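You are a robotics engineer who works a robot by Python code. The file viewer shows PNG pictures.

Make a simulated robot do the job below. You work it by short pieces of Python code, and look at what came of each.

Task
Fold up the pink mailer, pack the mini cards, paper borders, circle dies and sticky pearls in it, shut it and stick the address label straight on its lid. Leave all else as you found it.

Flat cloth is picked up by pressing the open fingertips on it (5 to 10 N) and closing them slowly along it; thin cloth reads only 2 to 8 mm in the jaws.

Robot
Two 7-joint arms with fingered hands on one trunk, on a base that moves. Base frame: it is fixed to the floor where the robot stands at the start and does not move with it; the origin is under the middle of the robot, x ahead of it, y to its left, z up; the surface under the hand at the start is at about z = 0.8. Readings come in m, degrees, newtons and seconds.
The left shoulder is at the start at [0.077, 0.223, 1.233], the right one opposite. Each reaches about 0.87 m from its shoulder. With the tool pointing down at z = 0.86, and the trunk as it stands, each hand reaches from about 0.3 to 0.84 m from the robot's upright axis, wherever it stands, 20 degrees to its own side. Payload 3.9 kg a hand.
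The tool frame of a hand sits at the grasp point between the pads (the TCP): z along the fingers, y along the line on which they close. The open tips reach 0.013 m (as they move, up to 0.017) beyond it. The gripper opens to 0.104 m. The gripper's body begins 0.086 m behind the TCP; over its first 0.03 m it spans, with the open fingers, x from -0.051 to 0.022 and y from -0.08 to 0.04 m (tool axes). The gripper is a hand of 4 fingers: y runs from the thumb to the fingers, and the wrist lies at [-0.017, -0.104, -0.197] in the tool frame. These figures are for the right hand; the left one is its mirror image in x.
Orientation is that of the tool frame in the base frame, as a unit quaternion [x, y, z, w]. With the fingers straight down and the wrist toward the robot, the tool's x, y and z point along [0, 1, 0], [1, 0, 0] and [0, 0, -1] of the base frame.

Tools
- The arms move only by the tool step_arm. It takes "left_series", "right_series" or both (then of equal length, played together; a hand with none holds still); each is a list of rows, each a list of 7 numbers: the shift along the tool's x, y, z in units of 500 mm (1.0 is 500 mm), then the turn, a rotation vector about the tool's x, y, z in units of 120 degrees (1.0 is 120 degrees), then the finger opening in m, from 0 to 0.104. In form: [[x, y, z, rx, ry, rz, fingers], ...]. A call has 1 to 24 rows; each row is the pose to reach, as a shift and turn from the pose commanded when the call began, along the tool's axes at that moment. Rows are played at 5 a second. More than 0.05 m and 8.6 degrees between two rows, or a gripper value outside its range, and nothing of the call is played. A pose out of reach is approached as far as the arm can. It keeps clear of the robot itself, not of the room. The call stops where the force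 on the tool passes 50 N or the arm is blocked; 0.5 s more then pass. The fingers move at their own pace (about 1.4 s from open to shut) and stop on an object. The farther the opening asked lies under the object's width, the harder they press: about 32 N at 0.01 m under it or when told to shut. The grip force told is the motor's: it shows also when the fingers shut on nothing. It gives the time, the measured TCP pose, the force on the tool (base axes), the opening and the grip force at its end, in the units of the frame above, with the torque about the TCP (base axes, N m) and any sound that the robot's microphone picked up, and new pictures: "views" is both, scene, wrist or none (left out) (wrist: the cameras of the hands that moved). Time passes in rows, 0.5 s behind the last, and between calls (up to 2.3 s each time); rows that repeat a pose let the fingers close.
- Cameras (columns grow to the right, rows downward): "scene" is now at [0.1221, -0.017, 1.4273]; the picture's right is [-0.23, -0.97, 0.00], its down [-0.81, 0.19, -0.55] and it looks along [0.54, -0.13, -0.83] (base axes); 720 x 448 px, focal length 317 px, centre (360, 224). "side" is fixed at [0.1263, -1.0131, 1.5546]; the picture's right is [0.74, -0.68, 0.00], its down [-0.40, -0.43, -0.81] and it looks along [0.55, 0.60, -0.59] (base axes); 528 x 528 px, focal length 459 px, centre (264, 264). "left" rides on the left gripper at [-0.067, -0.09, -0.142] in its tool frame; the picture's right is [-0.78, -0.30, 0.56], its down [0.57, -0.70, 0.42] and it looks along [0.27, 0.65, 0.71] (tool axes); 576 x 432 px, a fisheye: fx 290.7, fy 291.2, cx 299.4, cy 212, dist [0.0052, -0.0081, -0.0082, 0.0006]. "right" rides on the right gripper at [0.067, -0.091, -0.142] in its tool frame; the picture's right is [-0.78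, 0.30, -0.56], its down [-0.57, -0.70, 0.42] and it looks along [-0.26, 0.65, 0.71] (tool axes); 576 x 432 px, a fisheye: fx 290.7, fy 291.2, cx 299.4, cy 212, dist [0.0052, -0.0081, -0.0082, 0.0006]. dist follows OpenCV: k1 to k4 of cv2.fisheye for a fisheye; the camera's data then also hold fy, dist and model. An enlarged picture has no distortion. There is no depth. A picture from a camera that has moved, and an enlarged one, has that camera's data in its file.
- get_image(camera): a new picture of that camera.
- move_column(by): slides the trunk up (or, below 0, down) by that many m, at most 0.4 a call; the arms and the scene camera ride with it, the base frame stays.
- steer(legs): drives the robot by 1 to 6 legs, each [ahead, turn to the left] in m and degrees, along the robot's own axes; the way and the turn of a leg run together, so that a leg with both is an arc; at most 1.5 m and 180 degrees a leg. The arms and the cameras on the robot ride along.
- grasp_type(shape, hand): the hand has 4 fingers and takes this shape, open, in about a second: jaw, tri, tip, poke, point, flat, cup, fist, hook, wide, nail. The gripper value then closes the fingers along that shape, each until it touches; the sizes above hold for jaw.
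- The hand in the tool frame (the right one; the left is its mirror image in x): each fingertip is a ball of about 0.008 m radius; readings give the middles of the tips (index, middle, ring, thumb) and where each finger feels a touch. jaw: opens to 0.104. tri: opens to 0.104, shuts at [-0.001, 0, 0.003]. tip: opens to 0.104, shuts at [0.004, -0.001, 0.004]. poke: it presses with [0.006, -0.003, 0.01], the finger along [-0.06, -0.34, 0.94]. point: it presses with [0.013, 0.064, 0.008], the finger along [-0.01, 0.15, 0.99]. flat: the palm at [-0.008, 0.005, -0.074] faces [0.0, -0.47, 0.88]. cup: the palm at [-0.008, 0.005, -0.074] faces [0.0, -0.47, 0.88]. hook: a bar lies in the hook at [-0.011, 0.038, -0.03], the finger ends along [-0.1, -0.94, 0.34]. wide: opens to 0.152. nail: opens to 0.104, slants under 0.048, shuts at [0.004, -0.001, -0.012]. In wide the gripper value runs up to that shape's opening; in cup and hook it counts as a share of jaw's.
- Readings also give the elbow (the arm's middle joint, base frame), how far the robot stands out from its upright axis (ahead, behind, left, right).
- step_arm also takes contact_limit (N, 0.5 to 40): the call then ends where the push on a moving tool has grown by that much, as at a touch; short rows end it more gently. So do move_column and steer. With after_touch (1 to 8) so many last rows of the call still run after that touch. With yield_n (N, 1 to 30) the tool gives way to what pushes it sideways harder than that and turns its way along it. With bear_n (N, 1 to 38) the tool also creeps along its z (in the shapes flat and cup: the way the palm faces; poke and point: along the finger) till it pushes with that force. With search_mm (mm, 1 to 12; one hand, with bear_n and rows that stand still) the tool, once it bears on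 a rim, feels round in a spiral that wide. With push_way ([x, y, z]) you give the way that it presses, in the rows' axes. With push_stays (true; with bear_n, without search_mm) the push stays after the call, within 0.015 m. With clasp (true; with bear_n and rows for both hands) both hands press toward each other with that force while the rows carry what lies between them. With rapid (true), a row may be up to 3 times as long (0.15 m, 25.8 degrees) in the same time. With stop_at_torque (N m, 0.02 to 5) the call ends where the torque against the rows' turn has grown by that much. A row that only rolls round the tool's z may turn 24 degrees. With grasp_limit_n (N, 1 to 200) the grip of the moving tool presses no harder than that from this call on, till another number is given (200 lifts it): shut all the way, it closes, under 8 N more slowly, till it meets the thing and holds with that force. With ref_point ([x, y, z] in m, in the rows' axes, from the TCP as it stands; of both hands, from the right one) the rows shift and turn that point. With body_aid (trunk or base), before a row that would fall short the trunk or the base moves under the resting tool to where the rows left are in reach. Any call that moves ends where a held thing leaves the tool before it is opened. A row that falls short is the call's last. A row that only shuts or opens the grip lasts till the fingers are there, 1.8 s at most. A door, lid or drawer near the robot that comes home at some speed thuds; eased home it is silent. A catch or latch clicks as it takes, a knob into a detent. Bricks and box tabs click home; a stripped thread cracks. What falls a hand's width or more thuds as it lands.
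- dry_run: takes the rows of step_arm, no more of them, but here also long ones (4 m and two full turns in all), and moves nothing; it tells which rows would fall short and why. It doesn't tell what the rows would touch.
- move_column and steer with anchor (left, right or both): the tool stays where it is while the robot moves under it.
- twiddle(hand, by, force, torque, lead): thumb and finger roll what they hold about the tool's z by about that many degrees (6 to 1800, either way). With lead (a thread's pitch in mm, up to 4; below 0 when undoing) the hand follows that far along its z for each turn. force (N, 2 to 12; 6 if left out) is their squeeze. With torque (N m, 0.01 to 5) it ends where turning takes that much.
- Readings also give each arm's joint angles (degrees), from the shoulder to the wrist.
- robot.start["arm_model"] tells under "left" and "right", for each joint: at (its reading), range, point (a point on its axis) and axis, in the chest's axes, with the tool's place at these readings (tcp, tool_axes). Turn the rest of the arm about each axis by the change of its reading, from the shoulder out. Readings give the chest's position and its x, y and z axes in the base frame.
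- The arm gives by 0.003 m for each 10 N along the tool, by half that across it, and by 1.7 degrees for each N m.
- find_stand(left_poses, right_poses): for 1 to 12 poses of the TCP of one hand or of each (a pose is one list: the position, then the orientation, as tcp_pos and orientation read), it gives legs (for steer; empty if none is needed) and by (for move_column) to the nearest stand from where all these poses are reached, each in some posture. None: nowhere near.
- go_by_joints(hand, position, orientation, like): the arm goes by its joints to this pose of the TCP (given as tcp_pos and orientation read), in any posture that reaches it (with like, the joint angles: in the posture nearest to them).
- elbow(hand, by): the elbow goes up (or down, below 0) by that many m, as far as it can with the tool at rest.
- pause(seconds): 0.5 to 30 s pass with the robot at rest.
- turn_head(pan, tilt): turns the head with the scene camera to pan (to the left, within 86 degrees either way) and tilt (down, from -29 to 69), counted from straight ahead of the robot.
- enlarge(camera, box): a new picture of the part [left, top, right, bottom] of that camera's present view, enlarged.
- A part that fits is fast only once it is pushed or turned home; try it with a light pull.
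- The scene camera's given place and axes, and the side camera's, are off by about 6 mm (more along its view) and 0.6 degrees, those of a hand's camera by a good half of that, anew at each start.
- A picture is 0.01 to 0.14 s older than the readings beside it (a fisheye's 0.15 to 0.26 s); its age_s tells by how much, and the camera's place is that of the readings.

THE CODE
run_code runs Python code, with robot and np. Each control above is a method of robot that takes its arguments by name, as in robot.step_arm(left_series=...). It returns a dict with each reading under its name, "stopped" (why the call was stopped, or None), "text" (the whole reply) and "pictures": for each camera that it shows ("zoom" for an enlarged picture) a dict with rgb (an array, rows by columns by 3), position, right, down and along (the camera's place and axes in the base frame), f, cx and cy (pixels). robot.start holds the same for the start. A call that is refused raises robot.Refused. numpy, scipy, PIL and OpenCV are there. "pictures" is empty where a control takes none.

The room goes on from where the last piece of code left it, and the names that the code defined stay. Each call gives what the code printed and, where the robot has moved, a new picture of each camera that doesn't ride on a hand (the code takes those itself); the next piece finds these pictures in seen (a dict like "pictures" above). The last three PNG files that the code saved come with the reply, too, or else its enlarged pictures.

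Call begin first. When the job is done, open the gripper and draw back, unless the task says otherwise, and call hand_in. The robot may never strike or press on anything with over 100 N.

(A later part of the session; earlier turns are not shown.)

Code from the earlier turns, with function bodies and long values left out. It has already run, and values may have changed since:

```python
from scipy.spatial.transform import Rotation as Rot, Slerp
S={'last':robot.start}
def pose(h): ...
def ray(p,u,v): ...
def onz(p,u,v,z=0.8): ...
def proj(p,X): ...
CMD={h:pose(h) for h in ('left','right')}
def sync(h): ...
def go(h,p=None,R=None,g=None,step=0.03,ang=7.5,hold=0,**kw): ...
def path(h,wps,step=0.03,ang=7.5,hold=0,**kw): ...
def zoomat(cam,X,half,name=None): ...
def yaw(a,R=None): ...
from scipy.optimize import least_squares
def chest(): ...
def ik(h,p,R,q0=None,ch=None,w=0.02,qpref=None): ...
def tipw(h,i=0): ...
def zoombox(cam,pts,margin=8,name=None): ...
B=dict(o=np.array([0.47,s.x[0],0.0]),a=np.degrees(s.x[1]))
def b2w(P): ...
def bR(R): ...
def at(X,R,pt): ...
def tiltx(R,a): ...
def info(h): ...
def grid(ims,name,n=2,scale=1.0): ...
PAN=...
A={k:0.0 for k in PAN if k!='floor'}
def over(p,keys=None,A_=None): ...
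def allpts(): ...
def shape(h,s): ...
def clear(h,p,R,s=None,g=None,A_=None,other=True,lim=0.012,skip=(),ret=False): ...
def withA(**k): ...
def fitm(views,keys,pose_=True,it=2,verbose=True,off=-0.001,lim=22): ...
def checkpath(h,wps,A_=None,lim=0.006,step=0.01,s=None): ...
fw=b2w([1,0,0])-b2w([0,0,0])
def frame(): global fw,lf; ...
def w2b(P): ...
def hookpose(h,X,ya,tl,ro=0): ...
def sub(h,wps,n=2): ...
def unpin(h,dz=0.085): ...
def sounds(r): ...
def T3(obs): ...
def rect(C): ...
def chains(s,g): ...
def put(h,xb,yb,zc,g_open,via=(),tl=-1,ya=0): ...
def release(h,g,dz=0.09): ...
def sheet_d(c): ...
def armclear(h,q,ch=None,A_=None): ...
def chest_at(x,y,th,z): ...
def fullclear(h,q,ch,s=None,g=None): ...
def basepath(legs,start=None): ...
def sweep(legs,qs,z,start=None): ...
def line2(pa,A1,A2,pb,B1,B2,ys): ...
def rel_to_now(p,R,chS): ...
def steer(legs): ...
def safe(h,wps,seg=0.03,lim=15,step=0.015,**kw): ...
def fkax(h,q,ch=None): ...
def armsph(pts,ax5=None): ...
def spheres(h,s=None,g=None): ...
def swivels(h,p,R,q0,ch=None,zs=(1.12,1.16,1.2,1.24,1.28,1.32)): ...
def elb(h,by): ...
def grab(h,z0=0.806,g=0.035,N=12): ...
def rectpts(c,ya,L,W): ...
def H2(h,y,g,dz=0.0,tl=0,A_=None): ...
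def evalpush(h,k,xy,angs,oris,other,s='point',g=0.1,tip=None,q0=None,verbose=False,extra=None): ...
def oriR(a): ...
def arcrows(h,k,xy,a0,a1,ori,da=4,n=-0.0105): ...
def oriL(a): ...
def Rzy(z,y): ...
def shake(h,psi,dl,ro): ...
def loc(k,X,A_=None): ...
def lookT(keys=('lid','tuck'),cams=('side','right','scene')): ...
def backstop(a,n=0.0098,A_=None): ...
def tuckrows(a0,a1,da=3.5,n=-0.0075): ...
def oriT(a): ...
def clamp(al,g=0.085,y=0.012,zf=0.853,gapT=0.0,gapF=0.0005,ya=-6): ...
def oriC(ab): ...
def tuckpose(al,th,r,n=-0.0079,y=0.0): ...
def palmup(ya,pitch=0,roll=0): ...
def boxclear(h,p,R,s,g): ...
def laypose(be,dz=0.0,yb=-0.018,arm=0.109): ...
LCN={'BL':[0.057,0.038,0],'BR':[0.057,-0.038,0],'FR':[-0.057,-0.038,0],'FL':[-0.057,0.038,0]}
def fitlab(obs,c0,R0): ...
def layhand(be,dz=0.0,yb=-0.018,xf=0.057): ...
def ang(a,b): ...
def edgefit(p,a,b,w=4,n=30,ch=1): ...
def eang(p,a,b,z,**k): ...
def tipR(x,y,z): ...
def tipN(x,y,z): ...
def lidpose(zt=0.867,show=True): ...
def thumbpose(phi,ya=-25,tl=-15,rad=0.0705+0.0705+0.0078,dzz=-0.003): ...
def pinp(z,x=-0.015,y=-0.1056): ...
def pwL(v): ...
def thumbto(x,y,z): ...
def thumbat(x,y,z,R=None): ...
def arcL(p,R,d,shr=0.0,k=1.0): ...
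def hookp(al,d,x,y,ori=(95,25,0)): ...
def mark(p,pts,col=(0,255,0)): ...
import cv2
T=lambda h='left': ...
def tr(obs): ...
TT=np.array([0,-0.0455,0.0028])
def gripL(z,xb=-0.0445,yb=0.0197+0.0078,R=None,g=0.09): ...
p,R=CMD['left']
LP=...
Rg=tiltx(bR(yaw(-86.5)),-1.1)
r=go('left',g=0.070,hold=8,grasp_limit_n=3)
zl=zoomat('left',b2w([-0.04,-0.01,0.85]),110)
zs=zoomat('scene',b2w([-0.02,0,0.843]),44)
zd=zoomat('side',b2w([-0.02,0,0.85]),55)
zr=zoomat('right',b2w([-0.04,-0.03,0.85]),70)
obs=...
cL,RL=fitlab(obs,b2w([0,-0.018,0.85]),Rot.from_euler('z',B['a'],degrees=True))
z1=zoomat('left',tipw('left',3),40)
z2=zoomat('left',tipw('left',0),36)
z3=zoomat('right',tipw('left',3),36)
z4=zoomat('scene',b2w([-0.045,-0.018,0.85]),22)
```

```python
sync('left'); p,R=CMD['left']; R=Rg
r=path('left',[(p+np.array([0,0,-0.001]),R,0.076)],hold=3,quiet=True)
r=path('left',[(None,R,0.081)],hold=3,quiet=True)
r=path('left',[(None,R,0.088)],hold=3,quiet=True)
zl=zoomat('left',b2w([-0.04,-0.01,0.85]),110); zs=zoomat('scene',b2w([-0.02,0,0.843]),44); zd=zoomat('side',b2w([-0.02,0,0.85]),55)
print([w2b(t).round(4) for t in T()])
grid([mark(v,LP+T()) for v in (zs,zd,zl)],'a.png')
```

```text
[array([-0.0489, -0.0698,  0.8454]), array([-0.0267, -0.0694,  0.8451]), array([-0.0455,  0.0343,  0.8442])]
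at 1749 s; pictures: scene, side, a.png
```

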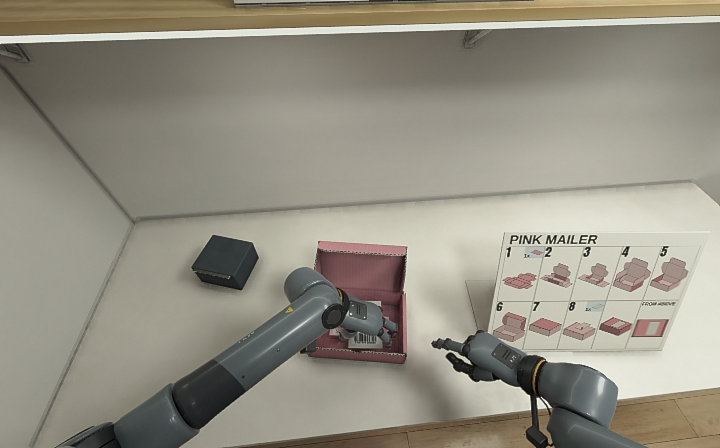

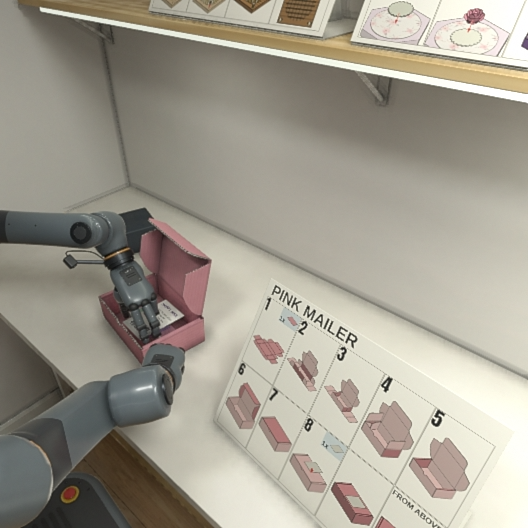

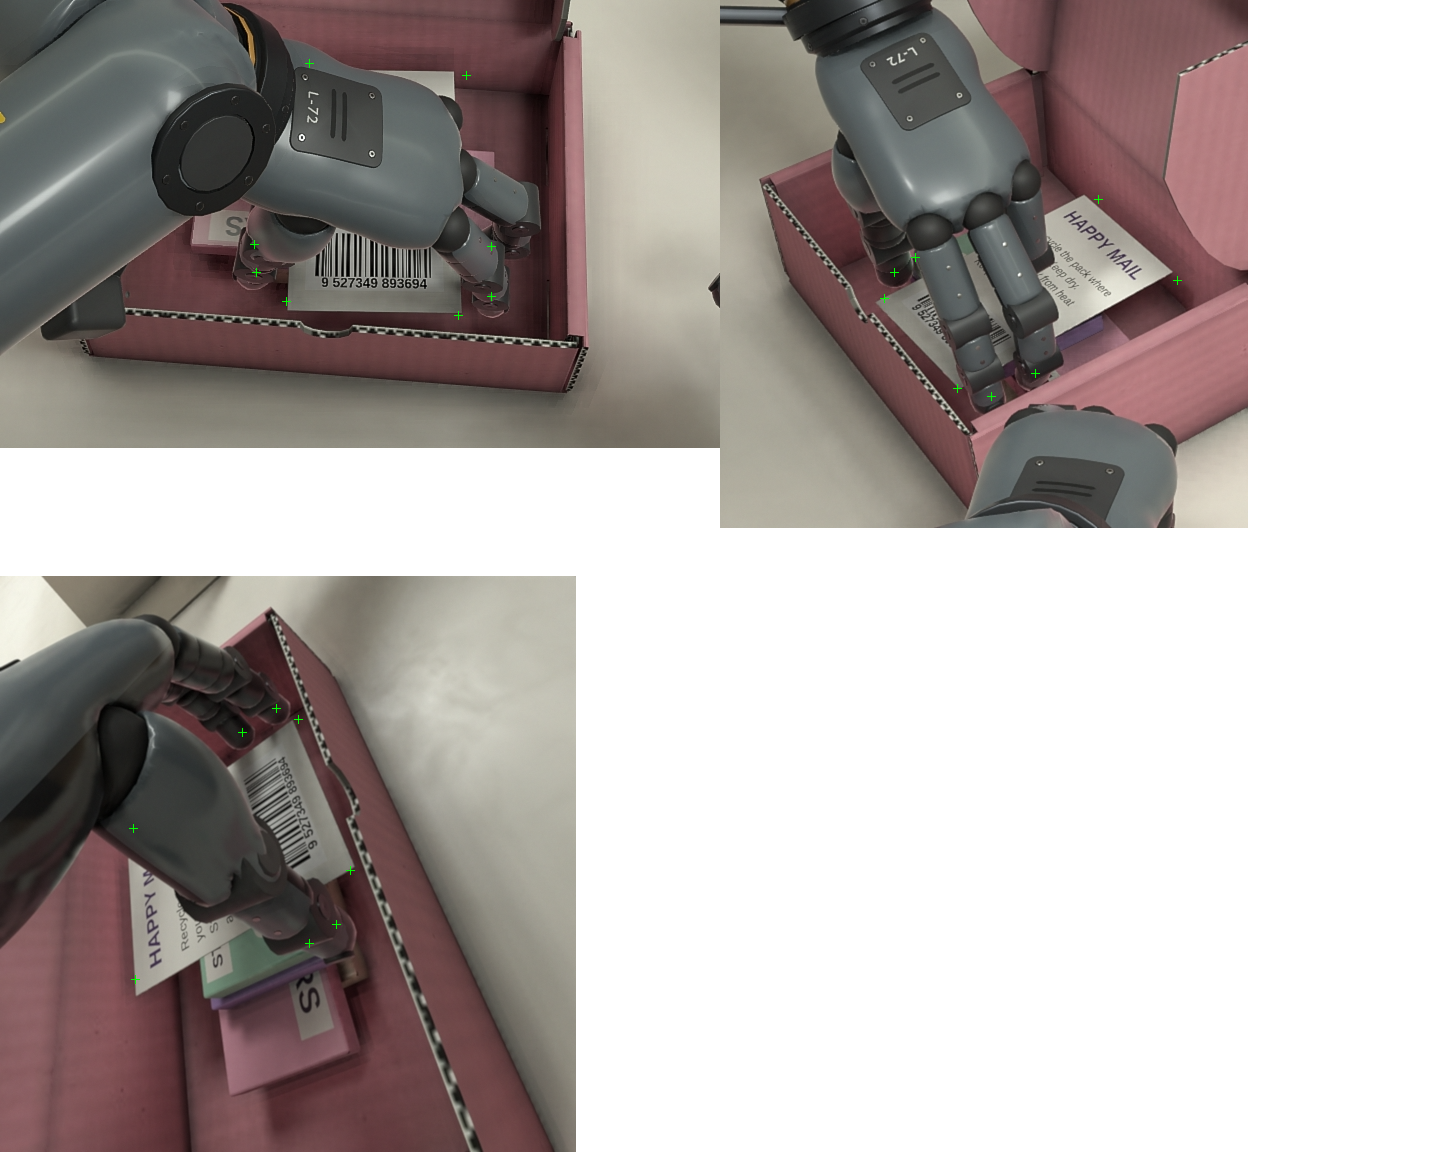

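```python
p,R=CMD['left']
r=go('left',p+np.array([0,0,-0.0085])-0.0003*fw,step=0.0015,contact_limit=1.2); print([w2b(t).round(4) for t in T()],r.get('left_touch'))
if not r['stopped']:
    r=go('left',g=0.080,hold=4,grasp_limit_n=2,quiet=True); print([w2b(t).round(4) for t in T()],r.get('left_touch'),r['left_opening'],r['left_grip_force'])
    r=go('left',g=0.070,hold=8,grasp_limit_n=2); print([w2b(t).round(4) for t in T()],r.get('left_touch'))
zl=zoomat('left',b2w([-0.04,-0.01,0.85]),110); zs=zoomat('scene',b2w([-0.02,0,0.843]),44); zd=zoomat('side',b2w([-0.02,0,0.85]),55); zr=zoomat('right',b2w([-0.04,-0.03,0.85]),70)
grid([mark(v,LP+T()) for v in (zs,zd,zl,zr)],'a.png')
```

```text
t 1750.1 stopped: None
  left p [0.4308, -0.2785, 0.8395] q [1.0, 0.001, -0.001, 0.01] F [-0.3, -0.1, -0.4] open 0.0888 grip 0.0
[array([-0.049 , -0.0689,  0.8364]), array([-0.0268, -0.0684,  0.8361]), array([-0.0456,  0.0352,  0.8352])] None
[array([-0.0496, -0.0663,  0.8372]), array([-0.0275, -0.063 ,  0.8373]), array([-0.0444,  0.0308,  0.8356])] None 0.0832 0.1
t 1754.9 stopped: None
  left p [0.4309, -0.2785, 0.8396] q [1.0, 0.001, -0.001, 0.01] F [0.4, -0.5, -0.3] open 0.0752 grip 2.2
[array([-0.0497, -0.0624,  0.8364]), array([-0.0279, -0.0585,  0.8369]), array([-0.0452,  0.0273,  0.8361])] None
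at 1755 s; pictures: scene, side, a.png
```

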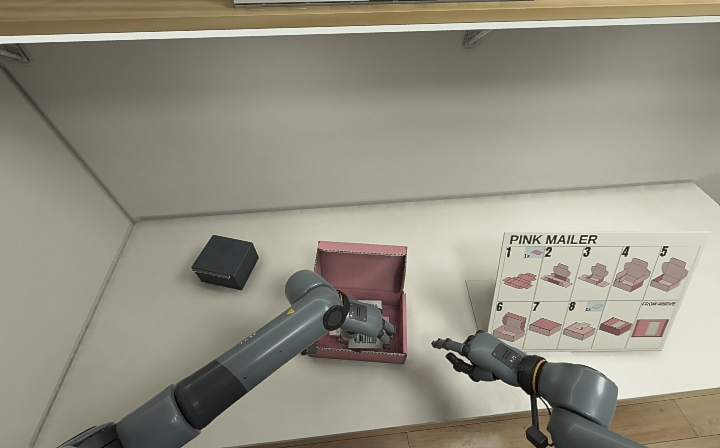

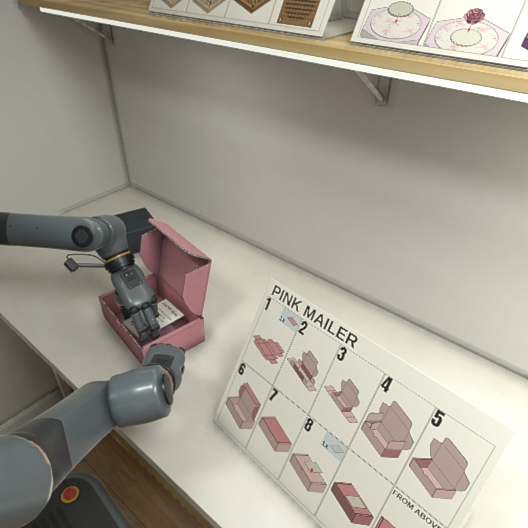

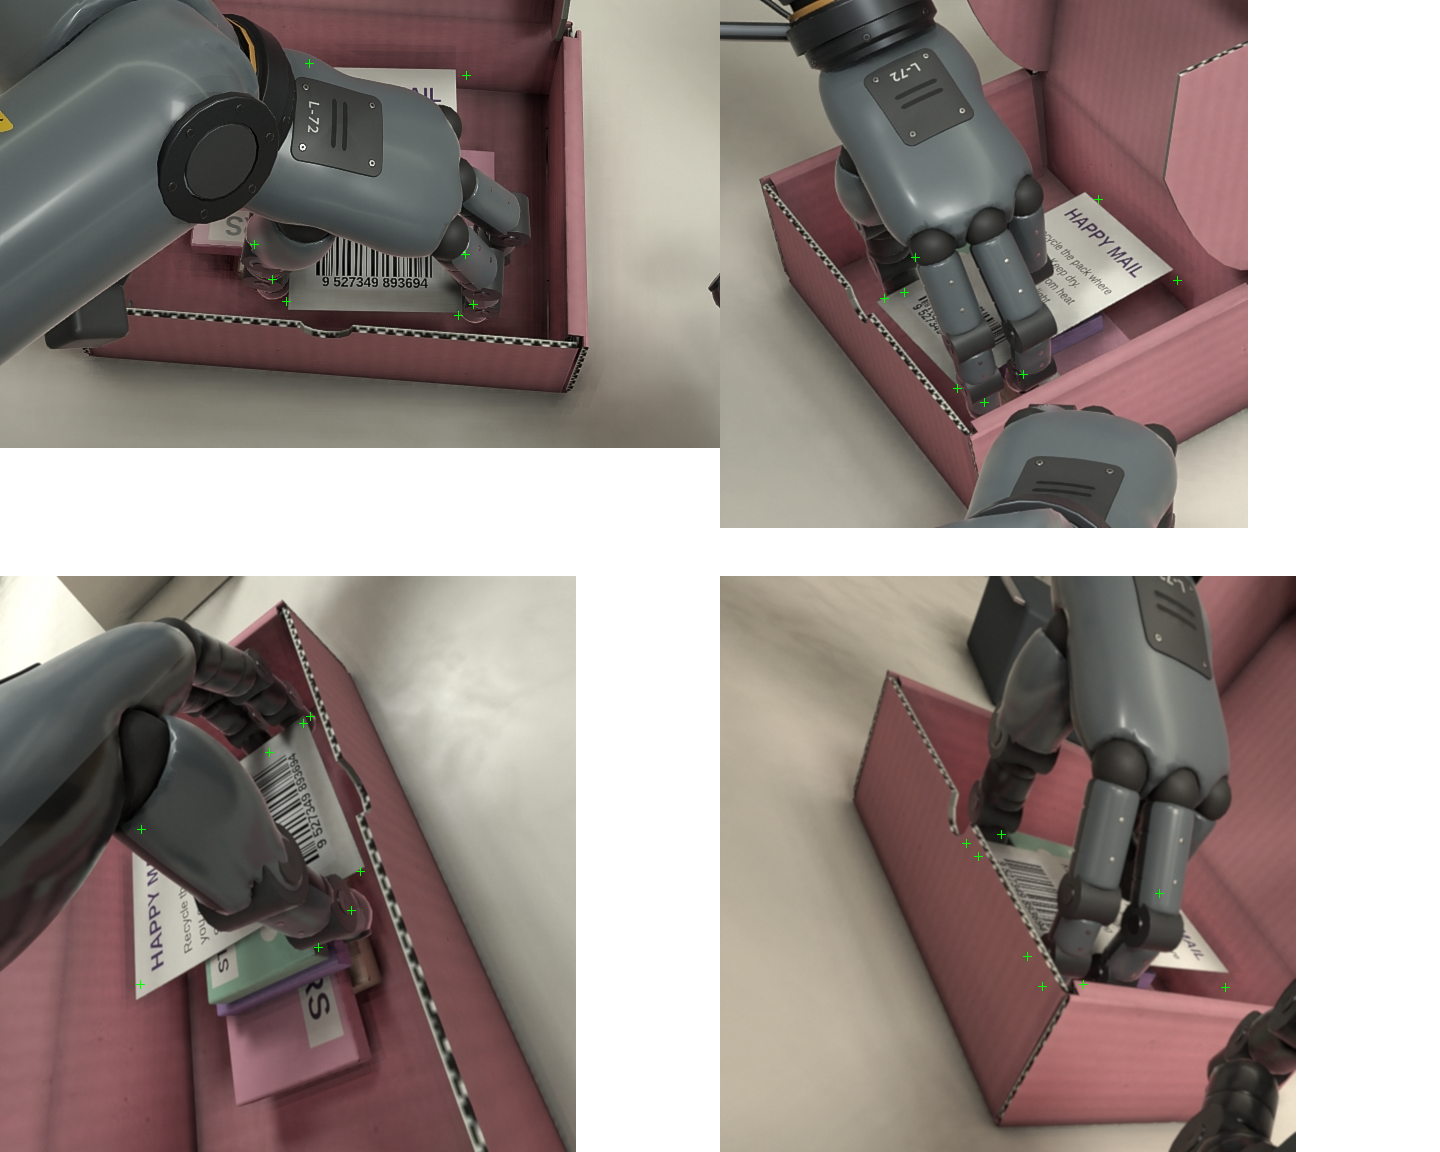

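```python
from scipy.ndimage import map_coordinates, gaussian_filter
def labfit(vs,c0,R0,w=8,it=3,verbose=True):
    c,R=c0.copy(),R0
    Cn=[np.array(LCN[k]) for k in('BL','BR','FR','FL')]
    for k in range(it):
        obs=[]
        for v in vs:
            G=gaussian_filter(v['rgb'][...,1].astype(float),0.7); H,W=G.shape
            cc=np.array(proj(v,c))
            for i in range(4):
                a,b=Cn[i],Cn[(i+1)%4]
                pa,pb=np.array(proj(v,c+R.apply(a))),np.array(proj(v,c+R.apply(b)))
                d=(pb-pa)/np.linalg.norm(pb-pa); n=np.array([-d[1],d[0]]); n*=np.sign(n@((pa+pb)/2-cc))
                for t in np.linspace(0.04,0.96,24):
                    X=a+(b-a)*t; u=np.array(proj(v,c+R.apply(X)))
                    if not(12<u[0]<W-12 and 12<u[1]<H-12): continue
                    s=np.arange(-w,w+0.01,0.25); g=map_coordinates(G,[u[1]+s*n[1],u[0]+s*n[0]],order=1)
                    dg=g[4:]-g[:-4]; j=dg.argmin()
                    if -dg[j]<14 or j<6 or j>len(dg)-3: continue
                    q=u+(s[j+2]-2.5)*n; rgb=v['rgb'][int(round(q[1])),int(round(q[0]))].astype(float)
                    if rgb[1]<85 or abs(rgb[0]-rgb[1])>0.14*rgb[1] or rgb[2]>rgb[0]+2: continue
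                    o,dd=ray(v,*(u+s[j+2]*n)); obs.append((o,dd,X,(b-a)/np.linalg.norm(b-a)))
        O,D,X,E=[np.array(z) for z in zip(*obs)]
        def f(x):
            Rr=Rot.from_rotvec(x[3:])*R; N=np.cross(D,Rr.apply(E)); N/=np.linalg.norm(N,axis=1)[:,None]
            return ((c+x[:3]+Rr.apply(X)-O)*N).sum(1)*1000
        s=least_squares(f,np.zeros(6),loss='cauchy',f_scale=0.7); c=c+s.x[:3]; R=Rot.from_rotvec(s.x[3:])*R; w=max(4,w*0.7)
    e=(Rot.from_euler('z',-B['a'],degrees=True)*R).as_euler('ZYX',degrees=True)
    if verbose: print('n',len(O),'med %.2f'%np.median(np.abs(s.fun)),'c(b)',w2b(c).round(4),'ypr(b)',e.round(2))
    return c,R
def labdraw(v,c,R,tips=True):
    im=mark(v,T() if tips else [])
    P=[np.array(proj(v,c+R.apply(LCN[k]))) for k in('BL','BR','FR','FL')]
    for q in P: cv2.circle(im,(int(round(q[0])),int(round(q[1]))),4,(255,255,0),1)
    return im
def lablook(c,R,cams=('scene','side','left'),w=8,name='a.png'):
    half={'scene':40,'side':50,'left':120,'right':70}
    vs=[zoomat(k,c,half[k]) for k in cams]; c,R=labfit(vs,c,R,w=w)
    p,Rh=pose('left'); print('   in hand',Rh.inv().apply(c-p).round(4),'tips in label',[R.inv().apply(t-c).round(4).tolist() for t in T()])
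    if name: grid([labdraw(v,c,R) for v in vs],name)
    return c,R
cL,RL=lablook(b2w([-0.001,-0.0155,0.846]),Rot.from_euler('z',B['a']+3.3,degrees=True),name=None)
p,R=CMD['left']
r=go('left',p+np.array([0,0,0.008]),step=0.002,hold=2)
cL,RL=lablook(cL+np.array([0,0,0.008]),RL,w=12)
```

```text
n 144 med 0.13 c(b) [-0.0022 -0.0162  0.8465] ypr(b) [ 3.15 -1.02  0.07]
   in hand [ 0.0392  0.0014 -0.0069] tips in label [[-0.0501, -0.0435, -0.0091], [-0.0281, -0.0409, -0.009], [-0.0407, 0.0458, -0.0097]]
t 1756.2 stopped: None
  left p [0.4293, -0.278, 0.8476] q [1.0, 0.001, -0.001, 0.01] F [0.3, -0.5, 1.0] open 0.0752 grip 2.1
n 192 med 0.30 c(b) [-0.0029 -0.0156  0.8545] ypr(b) [ 3.1  -1.09  0.06]
   in hand [ 0.0402  0.0013 -0.0069] tips in label [[-0.0511, -0.0437, -0.0091], [-0.0291, -0.041, -0.009], [-0.0417, 0.0456, -0.0096]]
at 1756 s; pictures: scene, side, a.png
```

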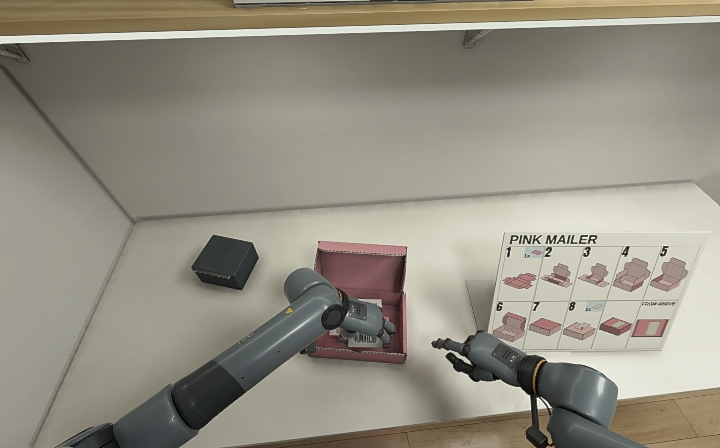

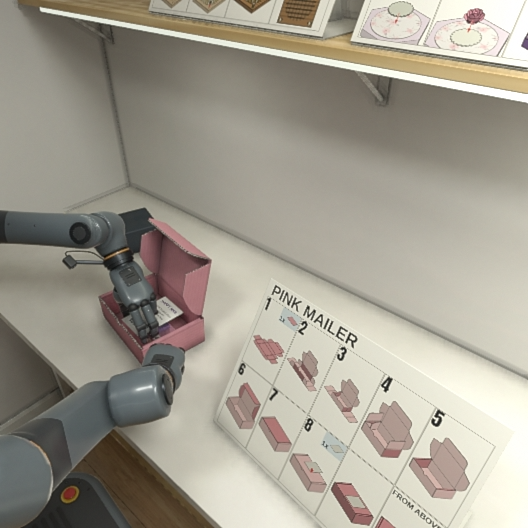

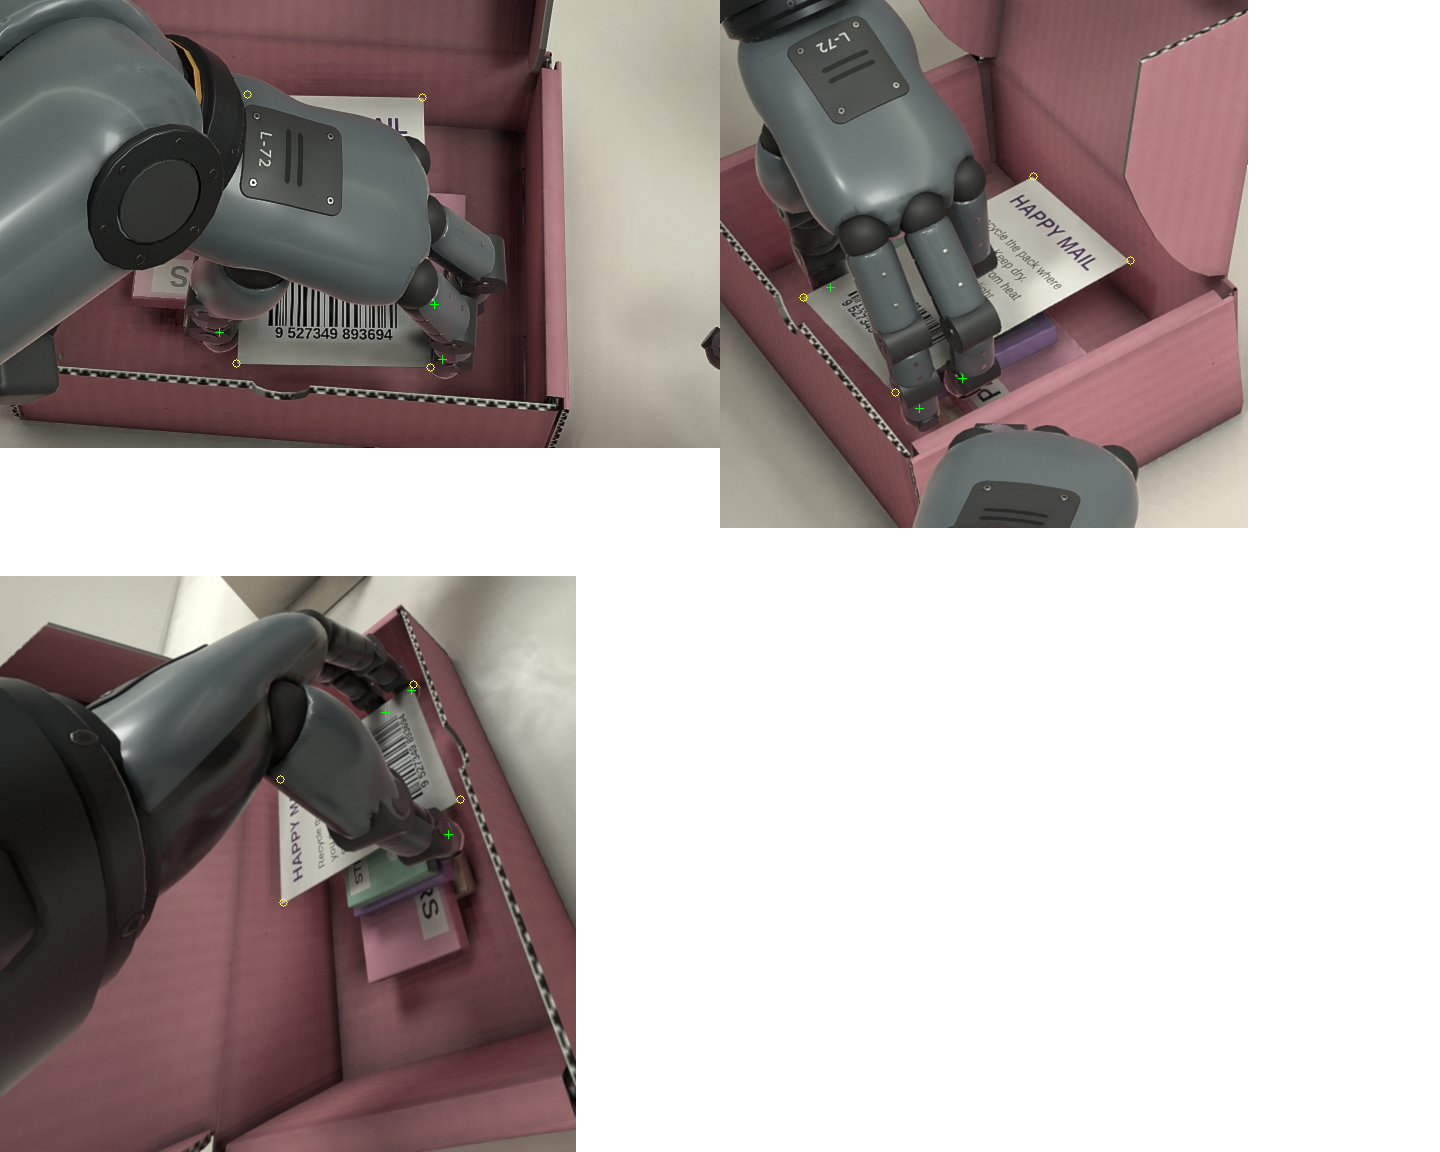

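```python
p,R=CMD['left']
r=go('left',p+np.array([0,0,0.05]),step=0.005,hold=2)
cL,RL=lablook(cL+np.array([0,0,0.05]),RL,w=10,name=None)
ph,Rh=pose('left'); relp=Rh.inv().apply(cL-ph); relR=Rh.inv()*RL
d1=zoomat('scene',np.array([0.61,0.09,0.86]),36); d2=zoomat('side',np.array([0.61,0.09,0.86]),44)
grid([d1['rgb'],d2['rgb']],'b.png')
```

```text
t 1758.7 stopped: None
  left p [0.4306, -0.2794, 0.898] q [1.0, 0.001, -0.001, 0.01] F [-0.2, 0.2, -0.5] open 0.0752 grip 1.4
n 189 med 0.20 c(b) [-0.0019 -0.0157  0.9039] ypr(b) [ 3.13 -1.42  0.1 ]
   in hand [ 0.0399  0.0001 -0.006 ] tips in label [[-0.0508, -0.0449, -0.0078], [-0.0288, -0.0422, -0.0078], [-0.0414, 0.0444, -0.0085]]
at 1759 s; pictures: scene, side, b.png
```

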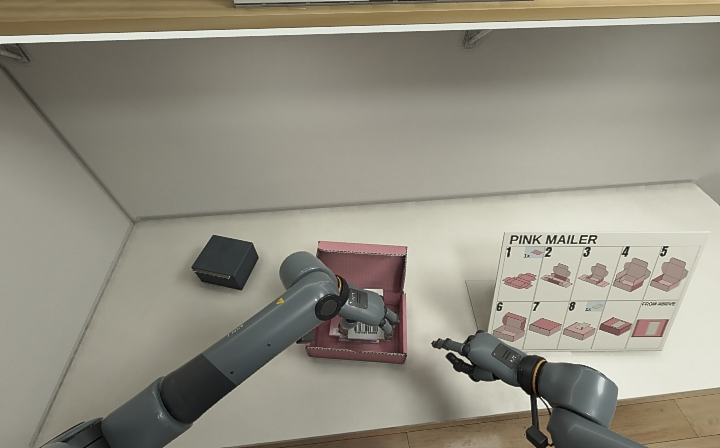

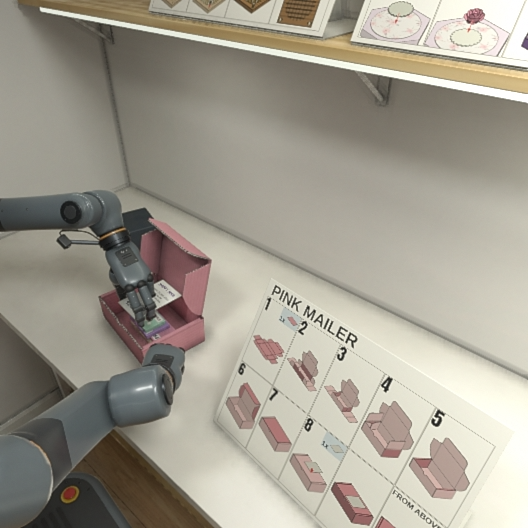

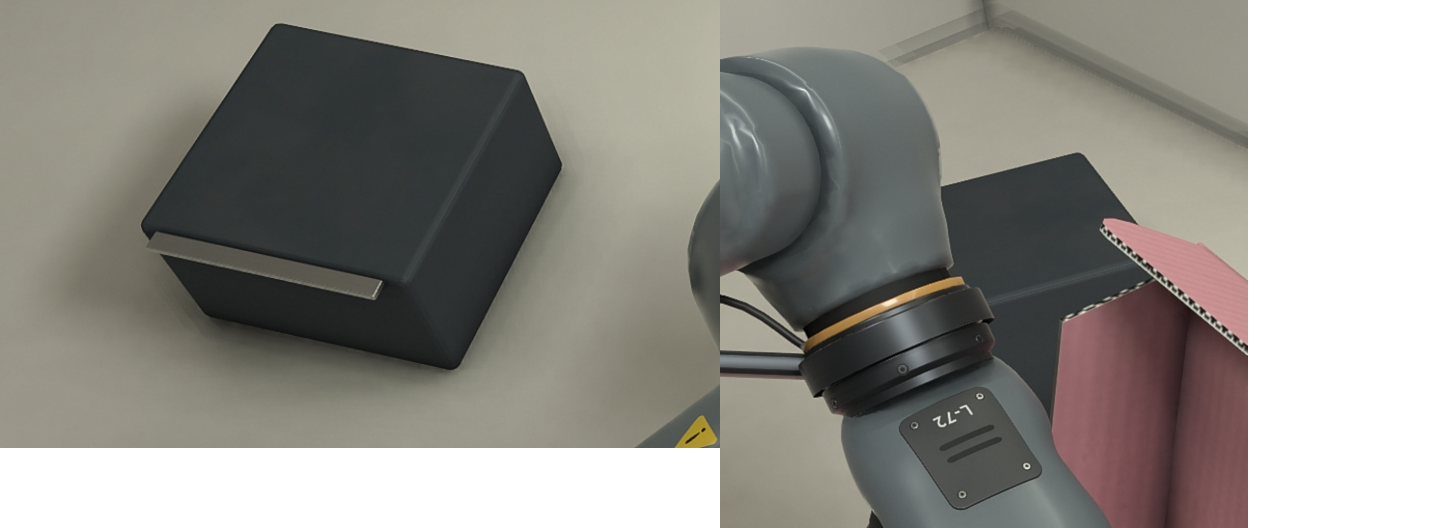

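```python
DC={k:onz(d1,*uv,0.875) for k,uv in dict(BL=(277,22),BR=(524,70),FR=(410,285),FL=(139,228),mL=(146,248),mR=(376,299)).items()}
print({k:v.round(4).tolist() for k,v in DC.items()})
print('BR tri',tr([(d1,524,70),(d2,362,151)]))
mm=(DC['mL']+DC['mR'])/2; u=DC['mL']-DC['mR']; print(mm,np.linalg.norm(u),np.degrees(np.arctan2(-u[0],u[1])))
RDp=Rot.from_euler('z',-12.2,degrees=True); 
print({k:RDp.inv().apply(v-mm).round(4).tolist() for k,v in DC.items()})
def handfor(c,R,g=0.070):
    Rh=R*relR.inv(); return (c-Rh.apply(relp),Rh,g)
```

```text
{'BL': [0.7022, 0.1369, 0.875], 'BR': [0.678, 0.0229, 0.875], 'FR': [0.5717, 0.0441, 0.875], 'FL': [0.5963, 0.1602, 0.875], 'mL': [0.587, 0.1541, 0.875], 'mR': [0.5653, 0.0558, 0.875]}
BR tri [ 0.624  -0.0111  0.9591]
[0.5761 0.105  0.875 ] 0.10074729489934747 -12.485583809936989
{'BL': [0.1165, 0.0578, 0.0], 'BR': [0.1169, -0.0586, 0.0], 'FR': [0.0086, -0.0604, 0.0], 'FL': [0.008, 0.0583, 0.0], 'mL': [0.0003, 0.0504, 0.0], 'mR': [-0.0003, -0.0504, 0.0]}
at 1759 s; pictures: none, as the robot has not moved
```

```python
RDp=Rot.from_euler('z',-12.3,degrees=True)
cP=mm+RDp.apply([0.026,-0.032,0.0])
Rl0=Rot.from_euler('z',B['a']+3.1,degrees=True)
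w=[handfor(b2w([-0.06,-0.016,0.915]),Rl0),handfor(b2w([-0.06,0.17,0.915]),Rl0),handfor(np.array([0.52,0.05,0.91]),RDp),handfor(cP+np.array([0,0,0.028]),RDp)]
print(checkpath('left',w,lim=0.02,s='tri'))
ok=safe('left',w,seg=0.09,step=0.015,lim=8)
ph,Rh=pose('left')
cL,RL=lablook(ph+Rh.apply(relp),Rh*relR,w=10)
```

```text
{'disp': (16.8, 'ttip')}
[ 0.376 -0.248  0.91 ] [  1.  31. -45. 123.  47. -70. -39.] [0.13 0.09 1.1 ] {}
[ 0.38  -0.163  0.909] [ -4.  41. -34. 126.  59. -70. -49.] [0.11 0.14 1.12] {}
[ 0.393 -0.078  0.909] [ -7.  49. -24. 123.  73. -70. -60.] [0.1  0.17 1.16] {}
[ 0.441 -0.005  0.906] [  1.  51. -19. 108.  85. -78. -76.] [0.14 0.18 1.17] {}
[0.495 0.06  0.903] [ 13.  50. -20.  89.  90. -86. -89.] [0.2  0.18 1.18] {'disp': (57, 'ttip')}
[0.522 0.066 0.902] [ 19.  48. -22.  80.  89. -88. -92.] [0.22 0.16 1.18] {'disp': (37, 'mtip')}
HALT stopped in row 4 (left hand): the held thing left the tool; the commanded pose is now the measured one ('disp', (37, 'mtip'))
Traceback (most recent call last):
  File "code316", line 9, in <module>
    cL,RL=lablook(ph+Rh.apply(relp),Rh*relR,w=10)
          ~~~~~~~^^^^^^^^^^^^^^^^^^^^^^^^^^^^^^^^
  File "code313", line 39, in lablook
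    vs=[zoomat(k,c,half[k]) for k in cams]; c,R=labfit(vs,c,R,w=w)
                                                ~~~~~~^^^^^^^^^^^^
  File "code313", line 24, in labfit
    O,D,X,E=[np.array(z) for z in zip(*obs)]
    ^^^^^^^
ValueError: not enough values to unpack (expected 4, got 0)
at 1768 s; pictures: scene, side, 2484_zoom.png, 2486_zoom.png, 2488_zoom.png
```

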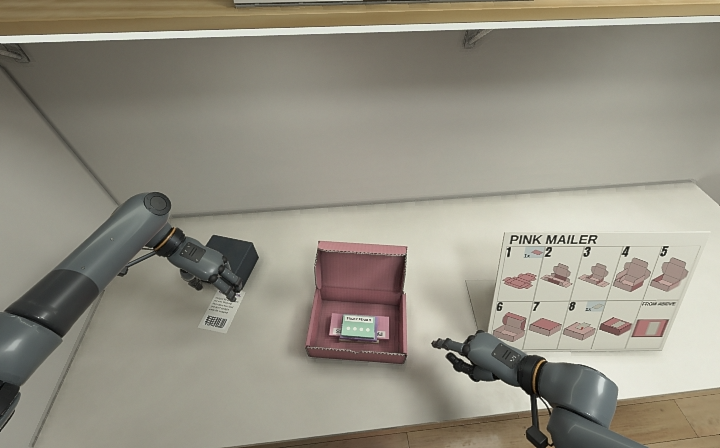

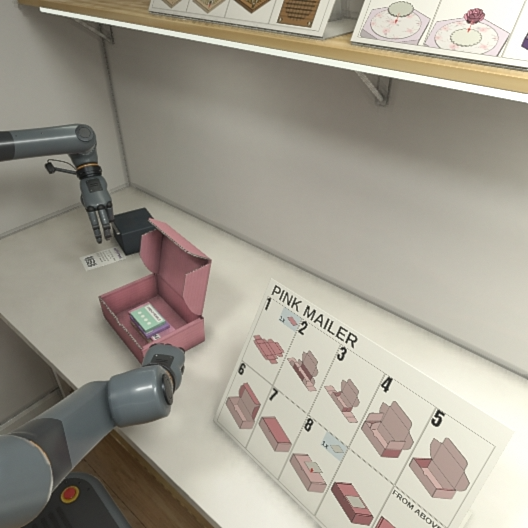

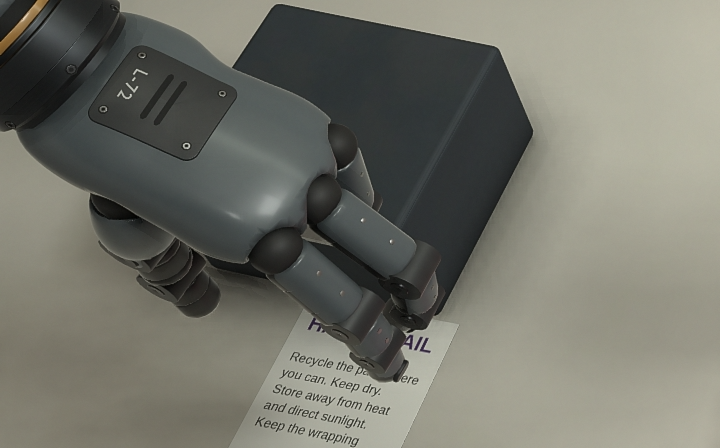

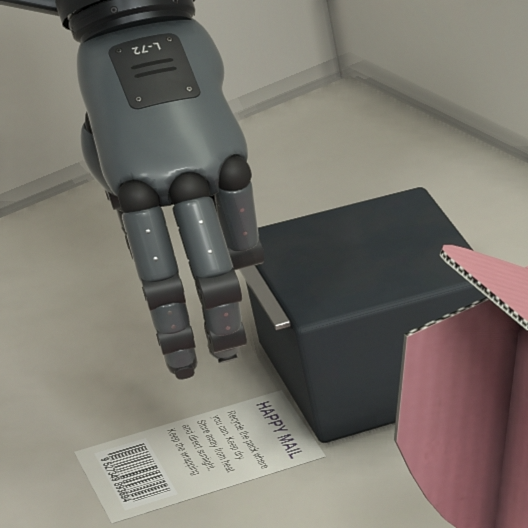

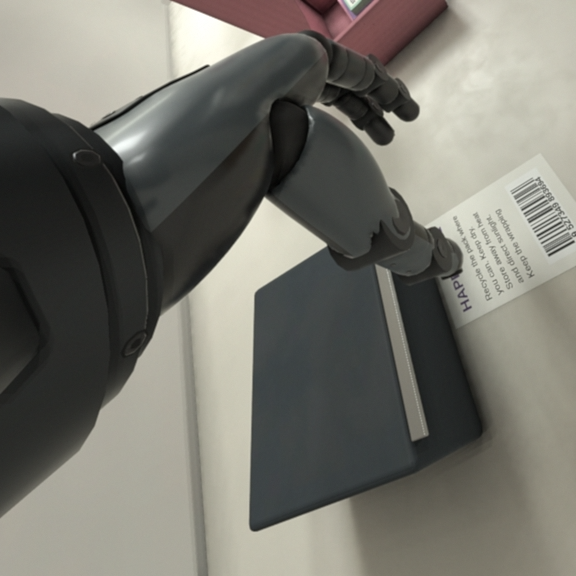

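```python
import linecache
p,R=CMD['left']
ok=safe('left',[(p+np.array([-0.02,-0.01,0.06]),R,0.085),(np.array([0.45,-0.02,1.02]),tiltx(yaw(-25),10),0.085)],seg=0.12,step=0.02,grasp_limit_n=30)
r=shape('left','jaw'); sync('left')
A['lid']=-13; A['tuck']=70
vs=[zoombox(c,allpts(),22) for c in ('scene','side')]
fitm(vs,['lid','tuck','dL','dR'],it=3); fitm(vs,['lid','tuck','K'],it=2); frame()
qR=S['last']['right_joint angles']
for al,th in [(A['lid'],A['tuck']),(-8,80),(0,85),(13,90),(32,94),(46,96)]:
    A_=withA(lid=al,tuck=th); wr=tuckpose(al,th,0.037); qR,e2,_,pts2=ik('right',wr[0],wr[1],q0=qR)
    print(round(al),round(th),wr[0].round(3),qR.round(),'%.3f'%e2,pts2[3].round(2),clear('right',wr[0],wr[1],A_=A_,lim=0.02),{k:v for k,v in armclear('right',qR,chest(),A_).items() if v[0]<120})
grid([over(v) for v in vs],'a.png')
```

```text
[0.498 0.05  0.965] [ 10.  54. -14. 100.  92. -86. -76.] [0.18 0.19 1.19] {}
[0.484 0.029 0.982] [  1.  56. -10. 114.  84. -76. -52.] [0.14 0.2  1.19] {}
[0.472 0.01  0.997] [ -6.  56.  -9. 126.  68. -70. -24.] [0.11 0.2  1.19] {}
[ 0.459 -0.01   1.012] [-10.  54. -12. 135.  49. -72.   3.] [0.09 0.19 1.18] {}
[ 0.451 -0.021  1.018] [-10.  52. -15. 138.  38. -76.  17.] [0.09 0.19 1.17] {}
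left jaw 0.1028 [[-0.0116, 0.0576, 0.0024], [0.0118, 0.0598, 0.0039], [0.0339, 0.0505, 0.0021], [-0.0002, -0.0601, 0.0008]]
fit med 0.48 mm o [ 0.4739 -0.2634] a -3.5 {'lid': -13.3, 'tuck': 70.5, 'dL': 96.9, 'dR': 96.9}
fit med 0.50 mm o [ 0.4738 -0.2634] a -3.5 {'lid': -12.3, 'tuck': 70.2, 'K': 87.3}
-12 70 [ 0.522 -0.315  1.003] [ 11.  57. -58. 122. -17. -29.  60.] 0.000 [ 0.19 -0.71  1.19] {'tuck': (-6.2, 'r1')} {}
-8 80 [ 0.506 -0.314  0.998] [ 16.  61. -65. 122. -26. -30.  73.] 0.000 [ 0.2  -0.72  1.21] {'tuck': (-2.5, 'itip')} {}
0 85 [ 0.483 -0.313  0.992] [ 12.  61. -65. 124. -31. -31.  75.] 0.000 [ 0.18 -0.72  1.2 ] {'tuck': (-2.6, 'itip')} {}
13 90 [ 0.451 -0.309  0.974] [ -1.  57. -59. 121. -52. -25.  84.] 0.000 [ 0.13 -0.71  1.18] {'tuck': (-2.6, 'itip')} {}
32 94 [ 0.414 -0.304  0.938] [  0.  58. -66. 113. -86. -30. 118.] 0.000 [ 0.13 -0.71  1.18] {'tuck': (-2.8, 'itip')} {}
46 96 [ 0.392 -0.302  0.907] [  6.  57. -76. 107. -92. -39. 126.] 0.000 [ 0.15 -0.71  1.18] {'tuck': (-2.8, 'itip')} {}
at 1777 s; pictures: scene, side, a.png
```

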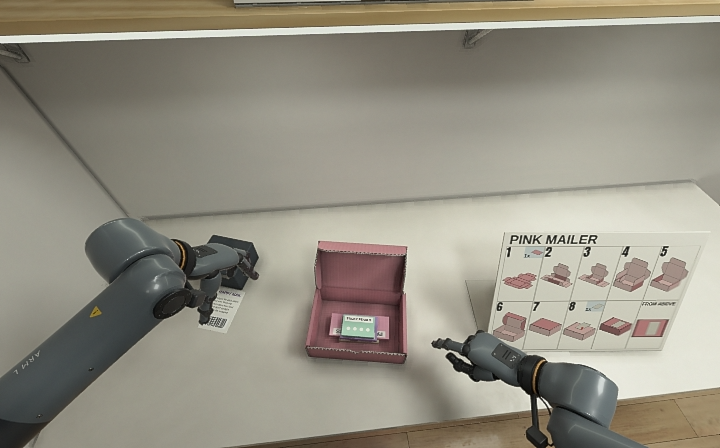

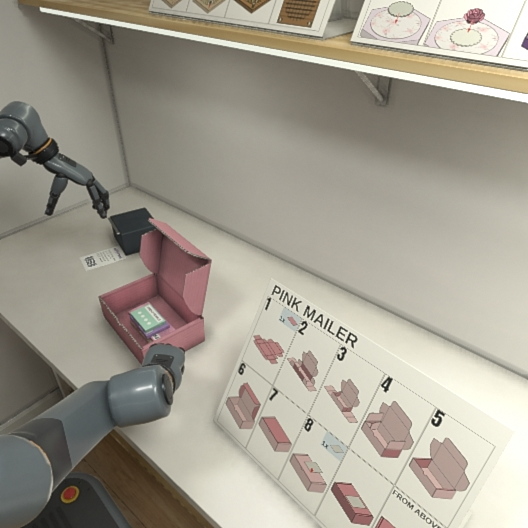

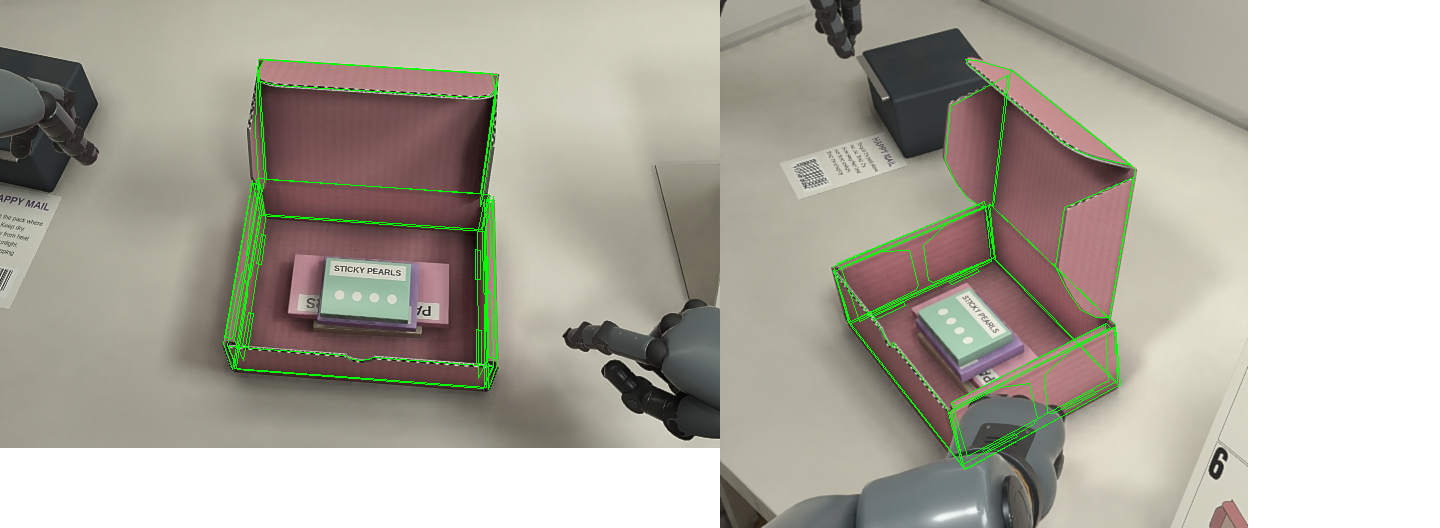

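```python
z1=zoomat('scene',b2w([0,0.085,0.83]),32); z2=zoomat('scene',b2w([0,-0.085,0.83]),32)
z3=zoomat('side',b2w([0.0,0.09,0.82]),36); z4=zoomat('left',b2w([0,-0.09,0.82]),60)
grid([z1['rgb'],z2['rgb'],z3['rgb'],z4['rgb']],'a.png')
```

```text
at 1777 s; pictures: a.png
```

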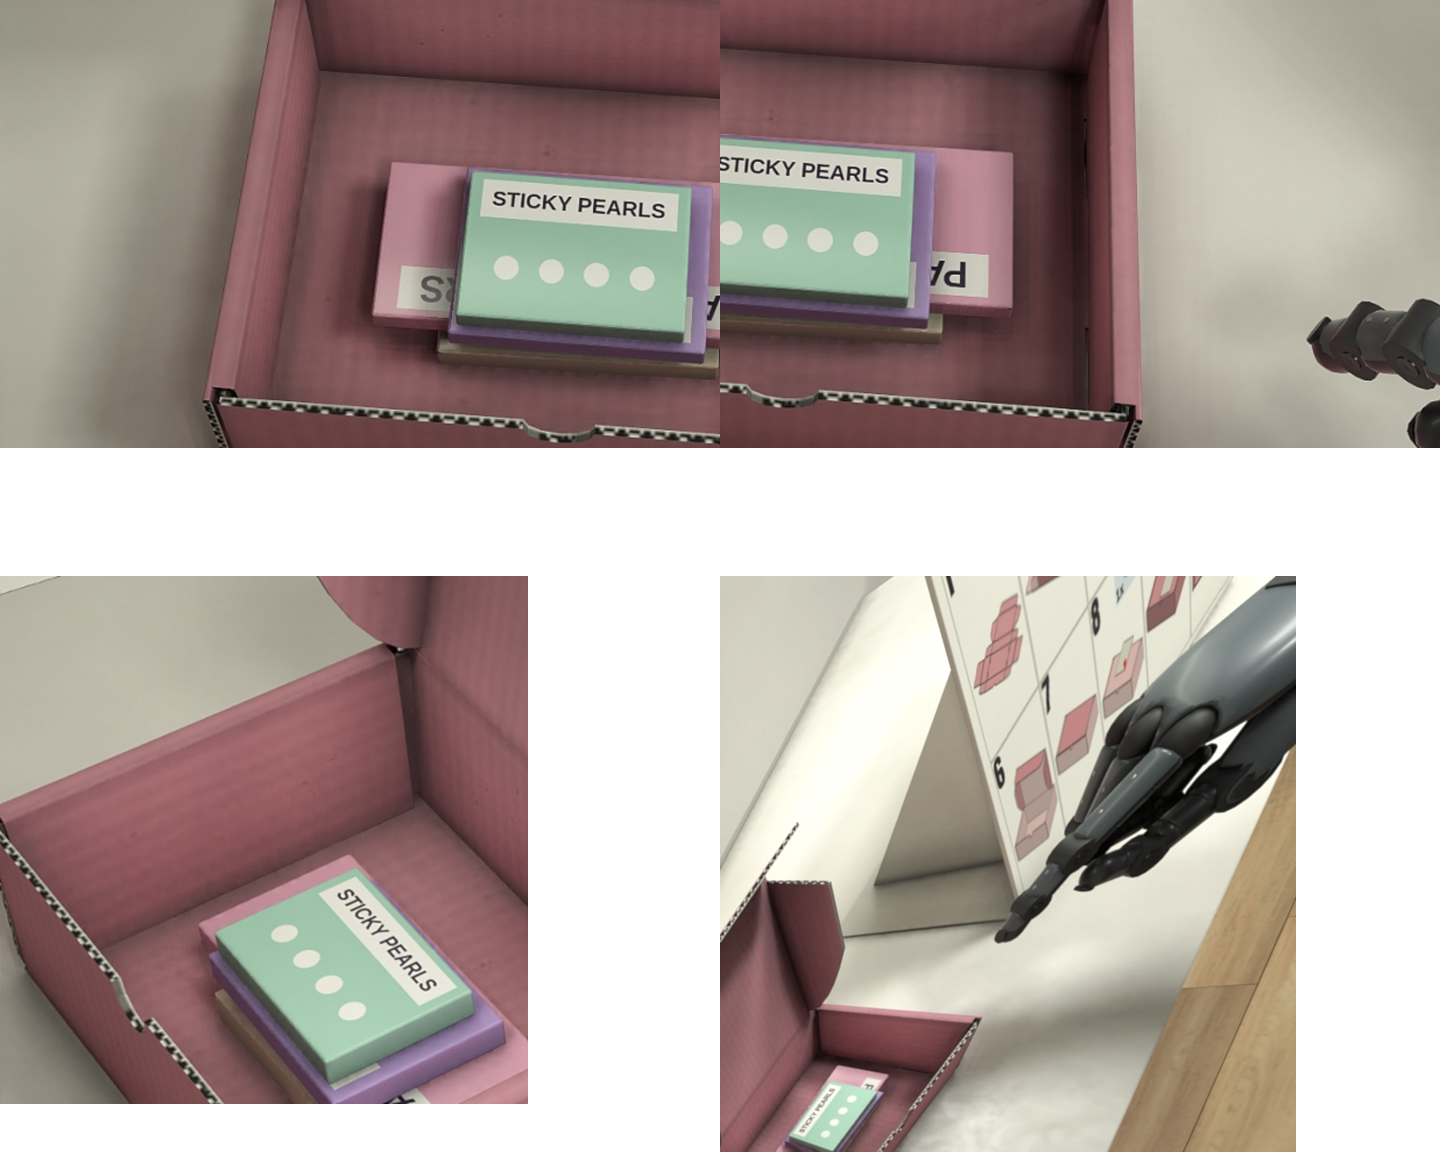

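```python
for v,uv in [(z1,(318,72)),(z1,(284,300)),(z1,(272,398)),(z2,(367,80)),(z2,(367,250)),(z2,(368,395)),(z2,(365,135))]:
    print(uv,w2b(onz(v,*uv,0.804)).round(4))
for v,uv in [(z1,(303,20)),(z1,(236,385)),(z2,(388,20)),(z2,(396,400)),(z1,(274,20)),(z1,(210,385)),(z2,(413,20)),(z2,(423,400))]:
    print('rim',uv,w2b(onz(v,*uv,0.866)).round(4))
print({k:np.round(v[3],4).tolist() for k,v in PAN.items() if k.startswith('slot') or k in('IR',)})
z2=zoomat('scene',b2w([0,-0.095,0.81]),24,'b.png')
```

```text
(318, 72) [0.0672 0.1009 0.804 ]
(284, 300) [-0.0184  0.1     0.804 ]
(272, 398) [-0.0517  0.0987  0.804 ]
(367, 80) [ 0.0653 -0.1006  0.804 ]
(367, 250) [ 0.0018 -0.1001  0.804 ]
(368, 395) [-0.0476 -0.1     0.804 ]
(365, 135) [ 0.0439 -0.0997  0.804 ]
rim (303, 20) [0.0563 0.0992 0.866 ]
rim (236, 385) [-0.0688  0.1009  0.866 ]
rim (388, 20) [ 0.0581 -0.1013  0.866 ]
rim (396, 400) [-0.069  -0.1018  0.866 ]
rim (274, 20) [0.0555 0.1092 0.866 ]
rim (210, 385) [-0.0694  0.1089  0.866 ]
rim (413, 20) [ 0.0588 -0.1098  0.866 ]
rim (423, 400) [-0.0684 -0.1101  0.866 ]
{'IR': [[-0.069, -0.18], [0.069, -0.18], [0.066, -0.243], [-0.066, -0.243]], 'slot0': [[0.023, 0.0995], [0.052, 0.0995], [0.052, 0.104], [0.023, 0.104]], 'slot1': [[0.023, -0.0995], [0.052, -0.0995], [0.052, -0.104], [0.023, -0.104]], 'slot2': [[-0.023, 0.0995], [-0.052, 0.0995], [-0.052, 0.104], [-0.023, 0.104]], 'slot3': [[-0.023, -0.0995], [-0.052, -0.0995], [-0.052, -0.104], [-0.023, -0.104]]}
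at 1777 s; pictures: b.png
```

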